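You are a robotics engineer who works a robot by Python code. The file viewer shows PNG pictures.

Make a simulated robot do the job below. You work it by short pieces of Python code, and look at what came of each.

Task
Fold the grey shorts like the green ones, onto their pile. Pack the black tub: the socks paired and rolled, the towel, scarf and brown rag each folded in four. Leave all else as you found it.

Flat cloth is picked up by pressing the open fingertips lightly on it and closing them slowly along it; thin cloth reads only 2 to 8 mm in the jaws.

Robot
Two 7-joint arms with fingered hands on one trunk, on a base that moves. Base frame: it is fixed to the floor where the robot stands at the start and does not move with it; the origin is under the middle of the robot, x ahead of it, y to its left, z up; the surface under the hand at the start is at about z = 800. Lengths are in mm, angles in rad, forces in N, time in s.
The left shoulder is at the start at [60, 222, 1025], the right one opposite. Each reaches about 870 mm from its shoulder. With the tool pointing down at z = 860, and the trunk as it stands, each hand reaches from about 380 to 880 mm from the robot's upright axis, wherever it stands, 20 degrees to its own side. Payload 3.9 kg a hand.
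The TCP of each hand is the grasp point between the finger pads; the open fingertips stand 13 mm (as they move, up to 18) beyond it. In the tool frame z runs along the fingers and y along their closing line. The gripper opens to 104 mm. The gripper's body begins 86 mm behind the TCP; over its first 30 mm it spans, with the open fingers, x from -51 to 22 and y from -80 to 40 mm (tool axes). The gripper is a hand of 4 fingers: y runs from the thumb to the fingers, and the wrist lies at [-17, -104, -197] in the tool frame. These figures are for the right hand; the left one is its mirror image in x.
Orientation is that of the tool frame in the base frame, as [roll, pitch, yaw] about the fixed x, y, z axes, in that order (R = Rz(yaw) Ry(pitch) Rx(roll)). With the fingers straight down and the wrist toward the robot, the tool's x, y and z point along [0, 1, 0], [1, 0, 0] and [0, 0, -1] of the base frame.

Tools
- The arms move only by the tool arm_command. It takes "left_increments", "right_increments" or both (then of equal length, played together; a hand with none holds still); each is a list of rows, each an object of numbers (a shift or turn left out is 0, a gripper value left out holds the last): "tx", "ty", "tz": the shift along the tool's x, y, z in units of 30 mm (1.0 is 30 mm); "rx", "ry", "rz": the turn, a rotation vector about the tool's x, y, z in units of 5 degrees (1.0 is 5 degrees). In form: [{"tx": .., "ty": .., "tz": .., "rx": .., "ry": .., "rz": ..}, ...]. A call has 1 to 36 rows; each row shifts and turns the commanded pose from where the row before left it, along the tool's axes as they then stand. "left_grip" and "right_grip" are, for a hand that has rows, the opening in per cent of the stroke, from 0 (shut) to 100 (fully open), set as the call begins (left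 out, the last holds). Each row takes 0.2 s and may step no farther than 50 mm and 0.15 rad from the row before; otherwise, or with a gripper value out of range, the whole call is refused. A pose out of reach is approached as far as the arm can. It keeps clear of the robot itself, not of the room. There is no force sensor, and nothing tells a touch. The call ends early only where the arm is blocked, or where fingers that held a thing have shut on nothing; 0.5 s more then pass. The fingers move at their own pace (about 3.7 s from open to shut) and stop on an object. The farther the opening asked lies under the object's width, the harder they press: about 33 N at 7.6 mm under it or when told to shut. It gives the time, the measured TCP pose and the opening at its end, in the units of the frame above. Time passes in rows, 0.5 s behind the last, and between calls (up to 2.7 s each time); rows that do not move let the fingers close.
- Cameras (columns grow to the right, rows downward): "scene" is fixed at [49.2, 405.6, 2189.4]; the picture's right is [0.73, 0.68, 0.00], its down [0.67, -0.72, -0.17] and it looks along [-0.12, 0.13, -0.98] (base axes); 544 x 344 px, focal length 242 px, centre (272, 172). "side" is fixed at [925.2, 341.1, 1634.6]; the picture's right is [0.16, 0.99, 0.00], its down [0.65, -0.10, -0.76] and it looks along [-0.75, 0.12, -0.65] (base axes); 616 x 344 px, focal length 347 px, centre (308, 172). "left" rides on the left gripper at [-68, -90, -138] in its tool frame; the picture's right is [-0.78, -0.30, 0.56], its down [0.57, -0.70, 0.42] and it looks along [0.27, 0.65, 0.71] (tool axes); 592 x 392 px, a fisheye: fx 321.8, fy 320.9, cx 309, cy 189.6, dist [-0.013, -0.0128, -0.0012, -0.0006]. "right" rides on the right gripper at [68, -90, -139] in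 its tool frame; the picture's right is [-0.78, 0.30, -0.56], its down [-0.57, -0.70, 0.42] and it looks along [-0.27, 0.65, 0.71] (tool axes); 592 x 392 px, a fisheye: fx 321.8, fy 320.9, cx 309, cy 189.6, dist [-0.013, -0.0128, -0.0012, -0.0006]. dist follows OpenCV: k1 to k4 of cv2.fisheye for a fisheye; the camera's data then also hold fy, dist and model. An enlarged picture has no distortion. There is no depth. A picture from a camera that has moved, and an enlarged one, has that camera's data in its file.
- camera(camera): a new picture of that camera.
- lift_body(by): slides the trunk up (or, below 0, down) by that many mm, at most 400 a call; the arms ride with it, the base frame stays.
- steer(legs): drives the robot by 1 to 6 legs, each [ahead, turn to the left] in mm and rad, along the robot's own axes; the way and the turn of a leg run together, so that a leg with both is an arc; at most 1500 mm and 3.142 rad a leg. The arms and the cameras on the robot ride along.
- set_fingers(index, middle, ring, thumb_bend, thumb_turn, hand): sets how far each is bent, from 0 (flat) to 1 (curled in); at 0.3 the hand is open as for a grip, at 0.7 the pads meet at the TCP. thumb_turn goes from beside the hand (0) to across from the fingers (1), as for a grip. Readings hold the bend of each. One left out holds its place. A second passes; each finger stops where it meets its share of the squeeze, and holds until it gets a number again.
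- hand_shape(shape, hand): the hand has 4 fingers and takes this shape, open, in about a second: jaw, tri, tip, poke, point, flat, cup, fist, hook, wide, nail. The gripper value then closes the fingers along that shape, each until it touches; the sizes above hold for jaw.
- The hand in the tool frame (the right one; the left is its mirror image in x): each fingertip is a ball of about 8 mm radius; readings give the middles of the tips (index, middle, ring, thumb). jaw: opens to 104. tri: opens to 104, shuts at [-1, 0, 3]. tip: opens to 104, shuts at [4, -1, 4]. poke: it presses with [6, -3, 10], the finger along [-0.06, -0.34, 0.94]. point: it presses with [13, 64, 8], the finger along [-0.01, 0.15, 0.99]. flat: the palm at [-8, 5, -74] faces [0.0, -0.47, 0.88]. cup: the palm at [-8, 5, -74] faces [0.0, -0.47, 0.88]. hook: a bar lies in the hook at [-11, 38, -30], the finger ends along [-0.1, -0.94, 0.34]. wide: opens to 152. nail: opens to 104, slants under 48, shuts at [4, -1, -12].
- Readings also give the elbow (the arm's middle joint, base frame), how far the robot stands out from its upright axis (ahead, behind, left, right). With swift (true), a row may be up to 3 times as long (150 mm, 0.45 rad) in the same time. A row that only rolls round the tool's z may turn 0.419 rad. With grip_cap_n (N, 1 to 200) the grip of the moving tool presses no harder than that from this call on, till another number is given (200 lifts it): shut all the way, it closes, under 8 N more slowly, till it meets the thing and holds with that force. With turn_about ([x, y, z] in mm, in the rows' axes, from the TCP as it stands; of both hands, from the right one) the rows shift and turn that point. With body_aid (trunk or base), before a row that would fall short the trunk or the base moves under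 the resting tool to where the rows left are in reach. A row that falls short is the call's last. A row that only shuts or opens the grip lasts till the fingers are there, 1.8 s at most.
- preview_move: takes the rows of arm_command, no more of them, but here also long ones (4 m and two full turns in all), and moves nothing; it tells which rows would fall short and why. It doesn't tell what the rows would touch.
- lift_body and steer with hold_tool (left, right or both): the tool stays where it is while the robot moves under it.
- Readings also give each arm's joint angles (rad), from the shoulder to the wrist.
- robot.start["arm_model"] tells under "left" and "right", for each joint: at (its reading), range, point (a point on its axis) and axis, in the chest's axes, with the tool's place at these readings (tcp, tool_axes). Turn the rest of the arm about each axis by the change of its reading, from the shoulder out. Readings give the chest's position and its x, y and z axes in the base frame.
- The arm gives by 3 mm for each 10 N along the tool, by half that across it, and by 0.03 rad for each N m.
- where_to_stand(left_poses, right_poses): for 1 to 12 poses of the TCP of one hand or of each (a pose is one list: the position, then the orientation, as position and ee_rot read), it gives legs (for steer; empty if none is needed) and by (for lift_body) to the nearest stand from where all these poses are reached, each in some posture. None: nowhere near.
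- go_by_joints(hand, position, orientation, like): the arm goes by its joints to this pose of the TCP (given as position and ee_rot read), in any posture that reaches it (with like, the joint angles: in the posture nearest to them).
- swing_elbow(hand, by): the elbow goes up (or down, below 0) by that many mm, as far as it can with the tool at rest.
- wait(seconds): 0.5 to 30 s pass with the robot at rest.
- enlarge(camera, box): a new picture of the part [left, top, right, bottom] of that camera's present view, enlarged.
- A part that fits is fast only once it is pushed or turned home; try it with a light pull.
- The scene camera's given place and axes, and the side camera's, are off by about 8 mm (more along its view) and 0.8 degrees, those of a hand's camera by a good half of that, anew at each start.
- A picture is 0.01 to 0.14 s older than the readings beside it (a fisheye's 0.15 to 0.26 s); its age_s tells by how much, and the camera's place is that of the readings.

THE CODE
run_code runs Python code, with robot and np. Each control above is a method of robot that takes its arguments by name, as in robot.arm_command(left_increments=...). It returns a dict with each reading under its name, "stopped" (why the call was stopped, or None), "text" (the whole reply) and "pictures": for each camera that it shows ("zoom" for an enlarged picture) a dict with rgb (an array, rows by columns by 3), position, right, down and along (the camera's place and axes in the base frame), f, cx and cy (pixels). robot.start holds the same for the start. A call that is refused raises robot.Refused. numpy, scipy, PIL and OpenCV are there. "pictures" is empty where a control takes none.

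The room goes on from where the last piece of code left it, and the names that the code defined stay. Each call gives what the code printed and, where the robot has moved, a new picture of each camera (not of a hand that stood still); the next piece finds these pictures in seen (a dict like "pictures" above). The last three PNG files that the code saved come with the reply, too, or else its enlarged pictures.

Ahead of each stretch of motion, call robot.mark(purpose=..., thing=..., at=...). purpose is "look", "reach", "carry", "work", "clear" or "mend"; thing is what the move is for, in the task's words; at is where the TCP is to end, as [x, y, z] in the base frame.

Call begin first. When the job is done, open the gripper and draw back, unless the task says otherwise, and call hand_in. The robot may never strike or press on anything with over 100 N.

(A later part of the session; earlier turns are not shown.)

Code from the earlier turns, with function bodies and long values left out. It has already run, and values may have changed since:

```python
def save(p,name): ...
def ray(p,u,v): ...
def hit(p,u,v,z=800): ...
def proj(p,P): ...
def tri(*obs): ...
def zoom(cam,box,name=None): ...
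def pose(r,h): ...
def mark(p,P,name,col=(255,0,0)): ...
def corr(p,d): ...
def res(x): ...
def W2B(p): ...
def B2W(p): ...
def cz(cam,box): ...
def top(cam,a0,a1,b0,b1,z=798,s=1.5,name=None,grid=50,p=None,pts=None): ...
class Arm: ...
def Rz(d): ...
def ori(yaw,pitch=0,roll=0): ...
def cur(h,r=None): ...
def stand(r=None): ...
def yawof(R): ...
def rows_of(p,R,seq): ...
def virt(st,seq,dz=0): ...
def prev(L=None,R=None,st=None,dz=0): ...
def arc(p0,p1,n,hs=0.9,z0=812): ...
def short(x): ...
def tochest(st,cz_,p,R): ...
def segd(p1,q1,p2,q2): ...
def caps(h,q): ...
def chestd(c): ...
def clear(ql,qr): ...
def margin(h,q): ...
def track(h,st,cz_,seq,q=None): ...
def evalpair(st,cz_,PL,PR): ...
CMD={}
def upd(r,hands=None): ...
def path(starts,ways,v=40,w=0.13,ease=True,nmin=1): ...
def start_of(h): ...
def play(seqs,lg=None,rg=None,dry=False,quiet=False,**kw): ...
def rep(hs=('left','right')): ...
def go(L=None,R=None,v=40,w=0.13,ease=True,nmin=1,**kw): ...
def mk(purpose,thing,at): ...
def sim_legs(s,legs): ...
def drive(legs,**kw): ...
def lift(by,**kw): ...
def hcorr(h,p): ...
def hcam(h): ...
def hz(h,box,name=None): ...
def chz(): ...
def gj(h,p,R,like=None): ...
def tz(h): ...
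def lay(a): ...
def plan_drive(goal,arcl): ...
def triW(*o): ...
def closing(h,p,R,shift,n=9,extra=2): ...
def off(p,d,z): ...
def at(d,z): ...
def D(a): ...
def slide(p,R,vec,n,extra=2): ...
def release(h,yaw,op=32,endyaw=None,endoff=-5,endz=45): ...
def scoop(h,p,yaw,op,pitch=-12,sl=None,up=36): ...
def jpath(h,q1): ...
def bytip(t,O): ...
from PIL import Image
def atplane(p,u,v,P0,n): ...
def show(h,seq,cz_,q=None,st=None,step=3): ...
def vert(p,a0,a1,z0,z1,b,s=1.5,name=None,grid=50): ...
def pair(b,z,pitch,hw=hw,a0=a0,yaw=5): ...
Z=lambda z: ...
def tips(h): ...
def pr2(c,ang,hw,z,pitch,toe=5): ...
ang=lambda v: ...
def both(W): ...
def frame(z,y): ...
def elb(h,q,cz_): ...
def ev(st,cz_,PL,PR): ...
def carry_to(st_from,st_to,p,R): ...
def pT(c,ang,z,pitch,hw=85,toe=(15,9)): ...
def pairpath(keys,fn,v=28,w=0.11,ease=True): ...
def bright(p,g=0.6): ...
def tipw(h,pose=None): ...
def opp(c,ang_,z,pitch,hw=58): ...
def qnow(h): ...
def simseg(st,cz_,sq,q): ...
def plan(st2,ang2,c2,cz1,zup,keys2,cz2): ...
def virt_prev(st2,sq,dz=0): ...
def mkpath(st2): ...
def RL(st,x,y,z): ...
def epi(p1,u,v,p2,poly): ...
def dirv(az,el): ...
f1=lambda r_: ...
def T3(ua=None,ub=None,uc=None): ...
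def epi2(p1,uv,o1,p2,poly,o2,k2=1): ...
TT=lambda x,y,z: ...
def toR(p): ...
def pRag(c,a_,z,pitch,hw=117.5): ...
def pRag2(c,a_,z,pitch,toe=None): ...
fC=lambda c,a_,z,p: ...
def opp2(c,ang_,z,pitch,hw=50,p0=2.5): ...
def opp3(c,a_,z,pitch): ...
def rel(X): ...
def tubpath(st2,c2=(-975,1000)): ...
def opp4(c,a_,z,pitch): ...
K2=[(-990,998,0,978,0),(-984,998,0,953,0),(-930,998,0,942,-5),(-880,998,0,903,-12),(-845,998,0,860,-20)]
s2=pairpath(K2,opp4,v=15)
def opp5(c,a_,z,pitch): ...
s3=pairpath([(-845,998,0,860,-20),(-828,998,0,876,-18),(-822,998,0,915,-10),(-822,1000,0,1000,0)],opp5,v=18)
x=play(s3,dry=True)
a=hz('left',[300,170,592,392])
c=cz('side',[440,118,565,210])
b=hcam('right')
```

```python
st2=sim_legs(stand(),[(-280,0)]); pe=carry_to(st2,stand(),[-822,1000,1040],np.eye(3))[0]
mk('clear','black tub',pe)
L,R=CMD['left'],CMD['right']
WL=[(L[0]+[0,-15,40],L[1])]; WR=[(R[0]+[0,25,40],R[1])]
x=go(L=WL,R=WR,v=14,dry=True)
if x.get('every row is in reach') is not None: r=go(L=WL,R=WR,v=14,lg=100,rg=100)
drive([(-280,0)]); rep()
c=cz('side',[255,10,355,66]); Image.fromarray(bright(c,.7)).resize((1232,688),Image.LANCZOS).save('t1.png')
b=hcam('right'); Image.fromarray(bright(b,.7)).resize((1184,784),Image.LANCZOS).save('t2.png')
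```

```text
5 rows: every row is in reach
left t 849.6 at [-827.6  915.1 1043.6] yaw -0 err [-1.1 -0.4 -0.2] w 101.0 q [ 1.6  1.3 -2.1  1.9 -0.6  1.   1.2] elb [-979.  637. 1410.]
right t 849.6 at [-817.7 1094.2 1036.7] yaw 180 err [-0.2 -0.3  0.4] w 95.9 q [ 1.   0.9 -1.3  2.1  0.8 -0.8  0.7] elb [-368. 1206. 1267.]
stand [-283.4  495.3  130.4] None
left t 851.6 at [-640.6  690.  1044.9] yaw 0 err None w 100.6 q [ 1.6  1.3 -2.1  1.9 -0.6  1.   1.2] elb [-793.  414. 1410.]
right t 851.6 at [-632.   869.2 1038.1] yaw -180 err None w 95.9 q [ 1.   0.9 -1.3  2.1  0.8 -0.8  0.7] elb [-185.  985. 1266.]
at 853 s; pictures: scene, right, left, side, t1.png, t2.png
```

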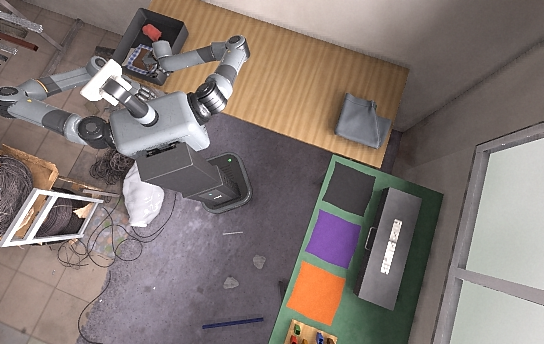

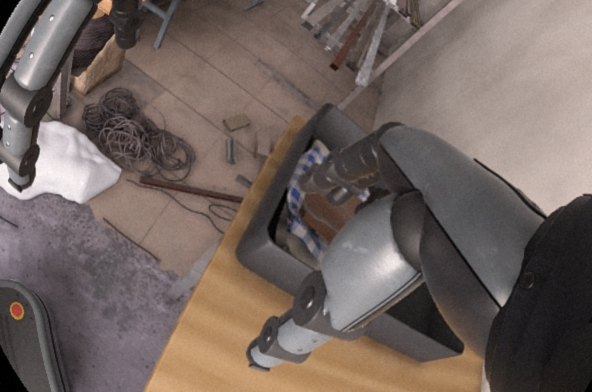

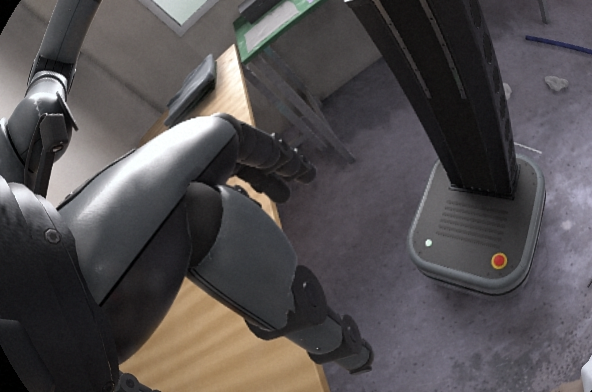

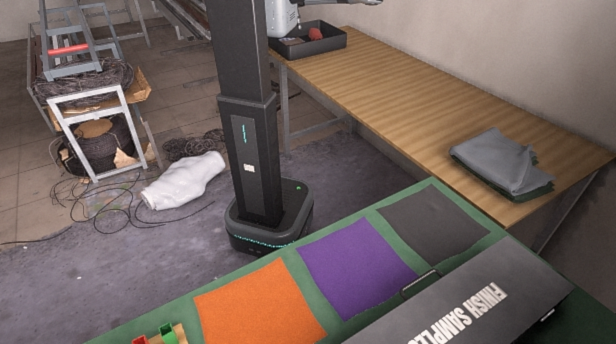

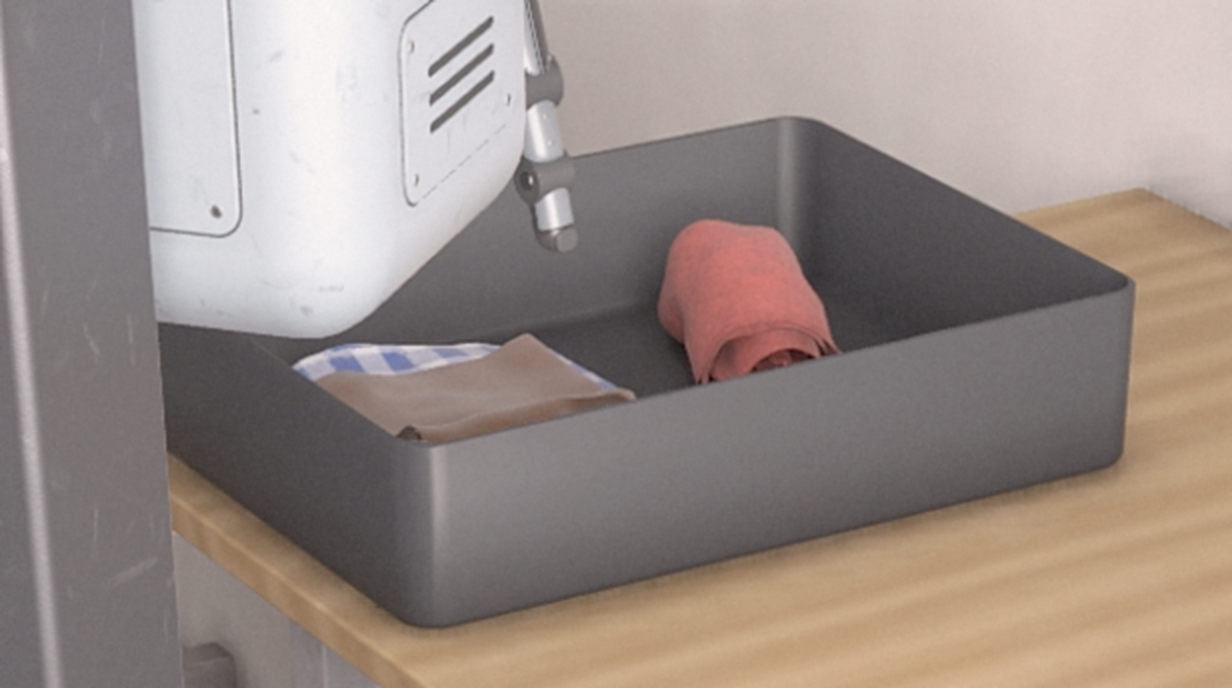

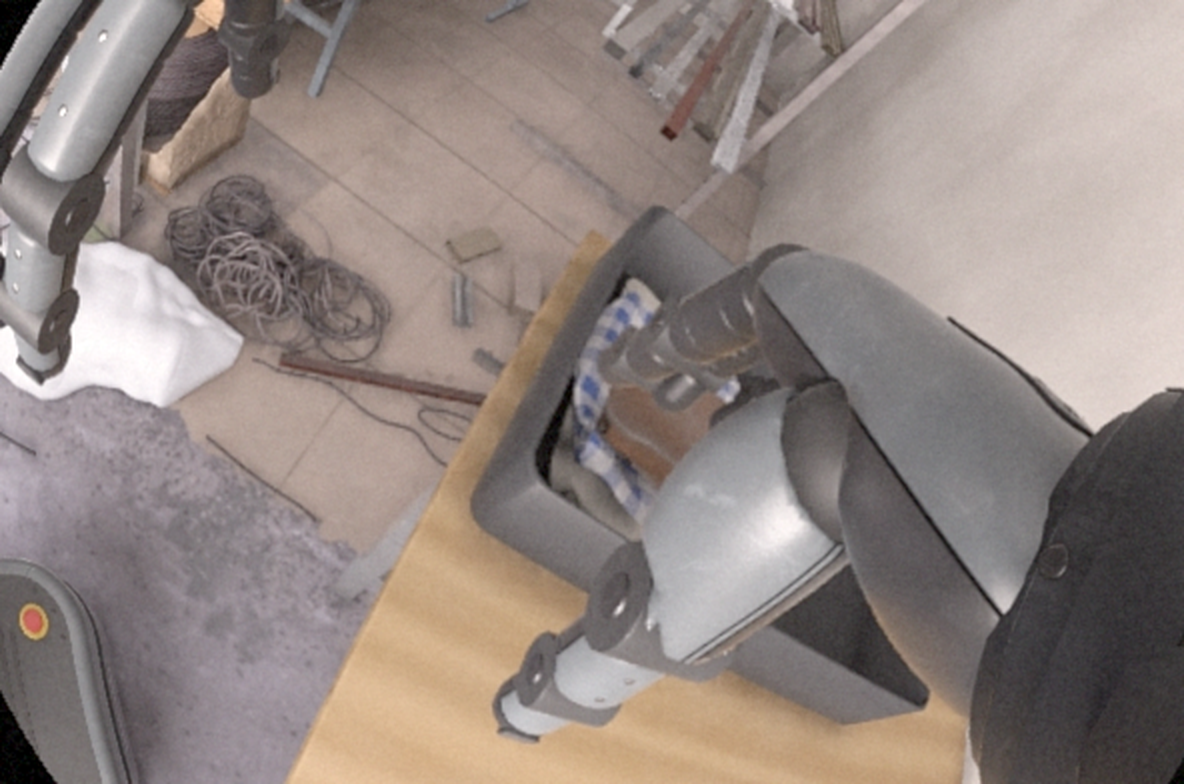

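```python
s0=robot.start['pictures']
n1=robot.camera(camera='scene')['pictures']['scene']['rgb']; n2=robot.camera(camera='side')['pictures']['side']['rgb']
Image.fromarray(np.hstack([s0['scene']['rgb'],n1])).resize((1632,516),Image.LANCZOS).save('t1.png')
Image.fromarray(np.hstack([s0['side']['rgb'],n2])).resize((1664,464),Image.LANCZOS).save('t2.png')
```

```text
at 855 s; pictures: t1.png, t2.png
```

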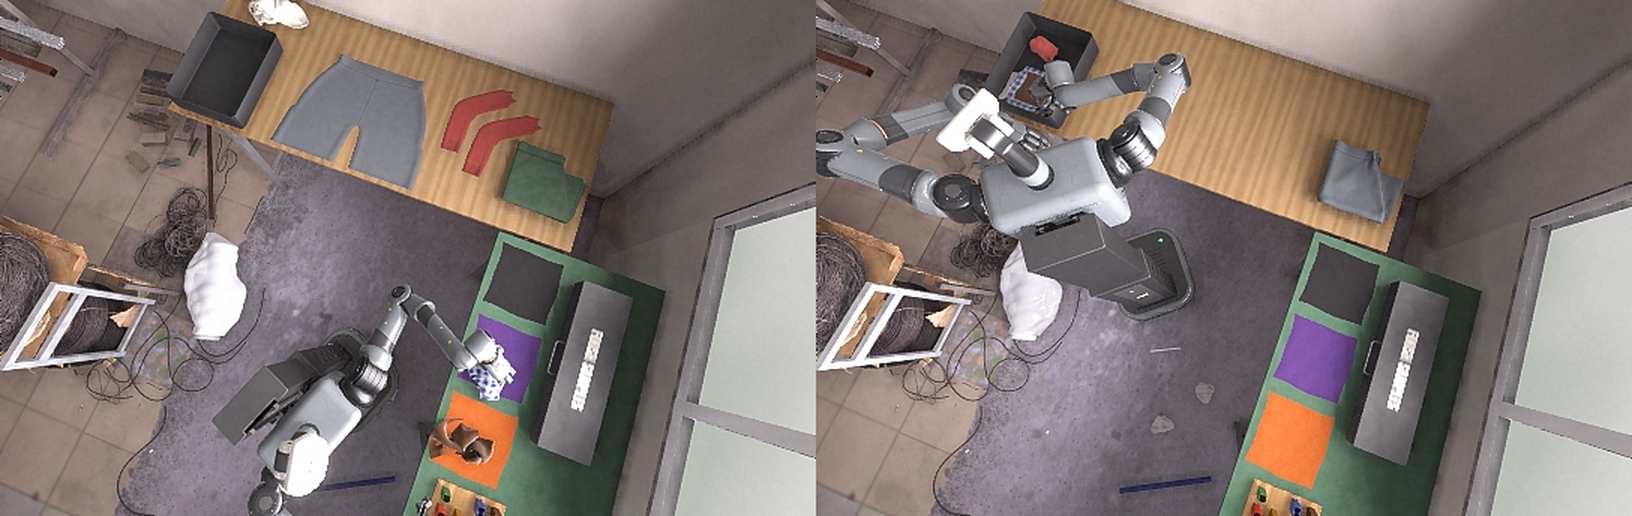

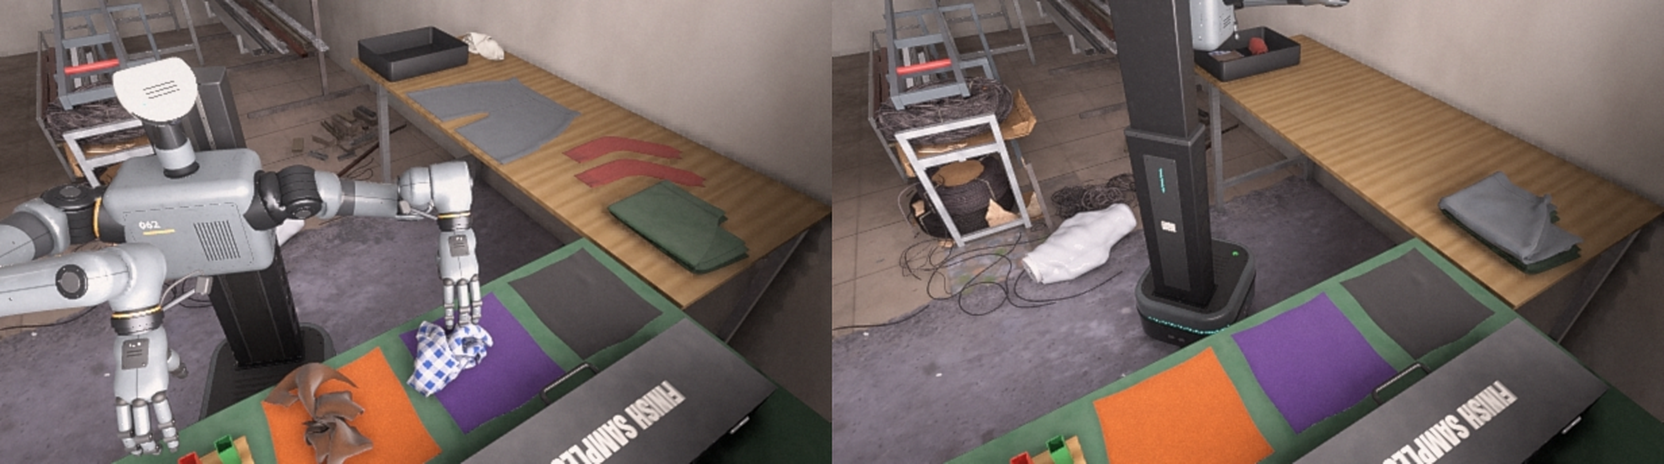

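Request:
hand_in()

```text
Handed in.
```

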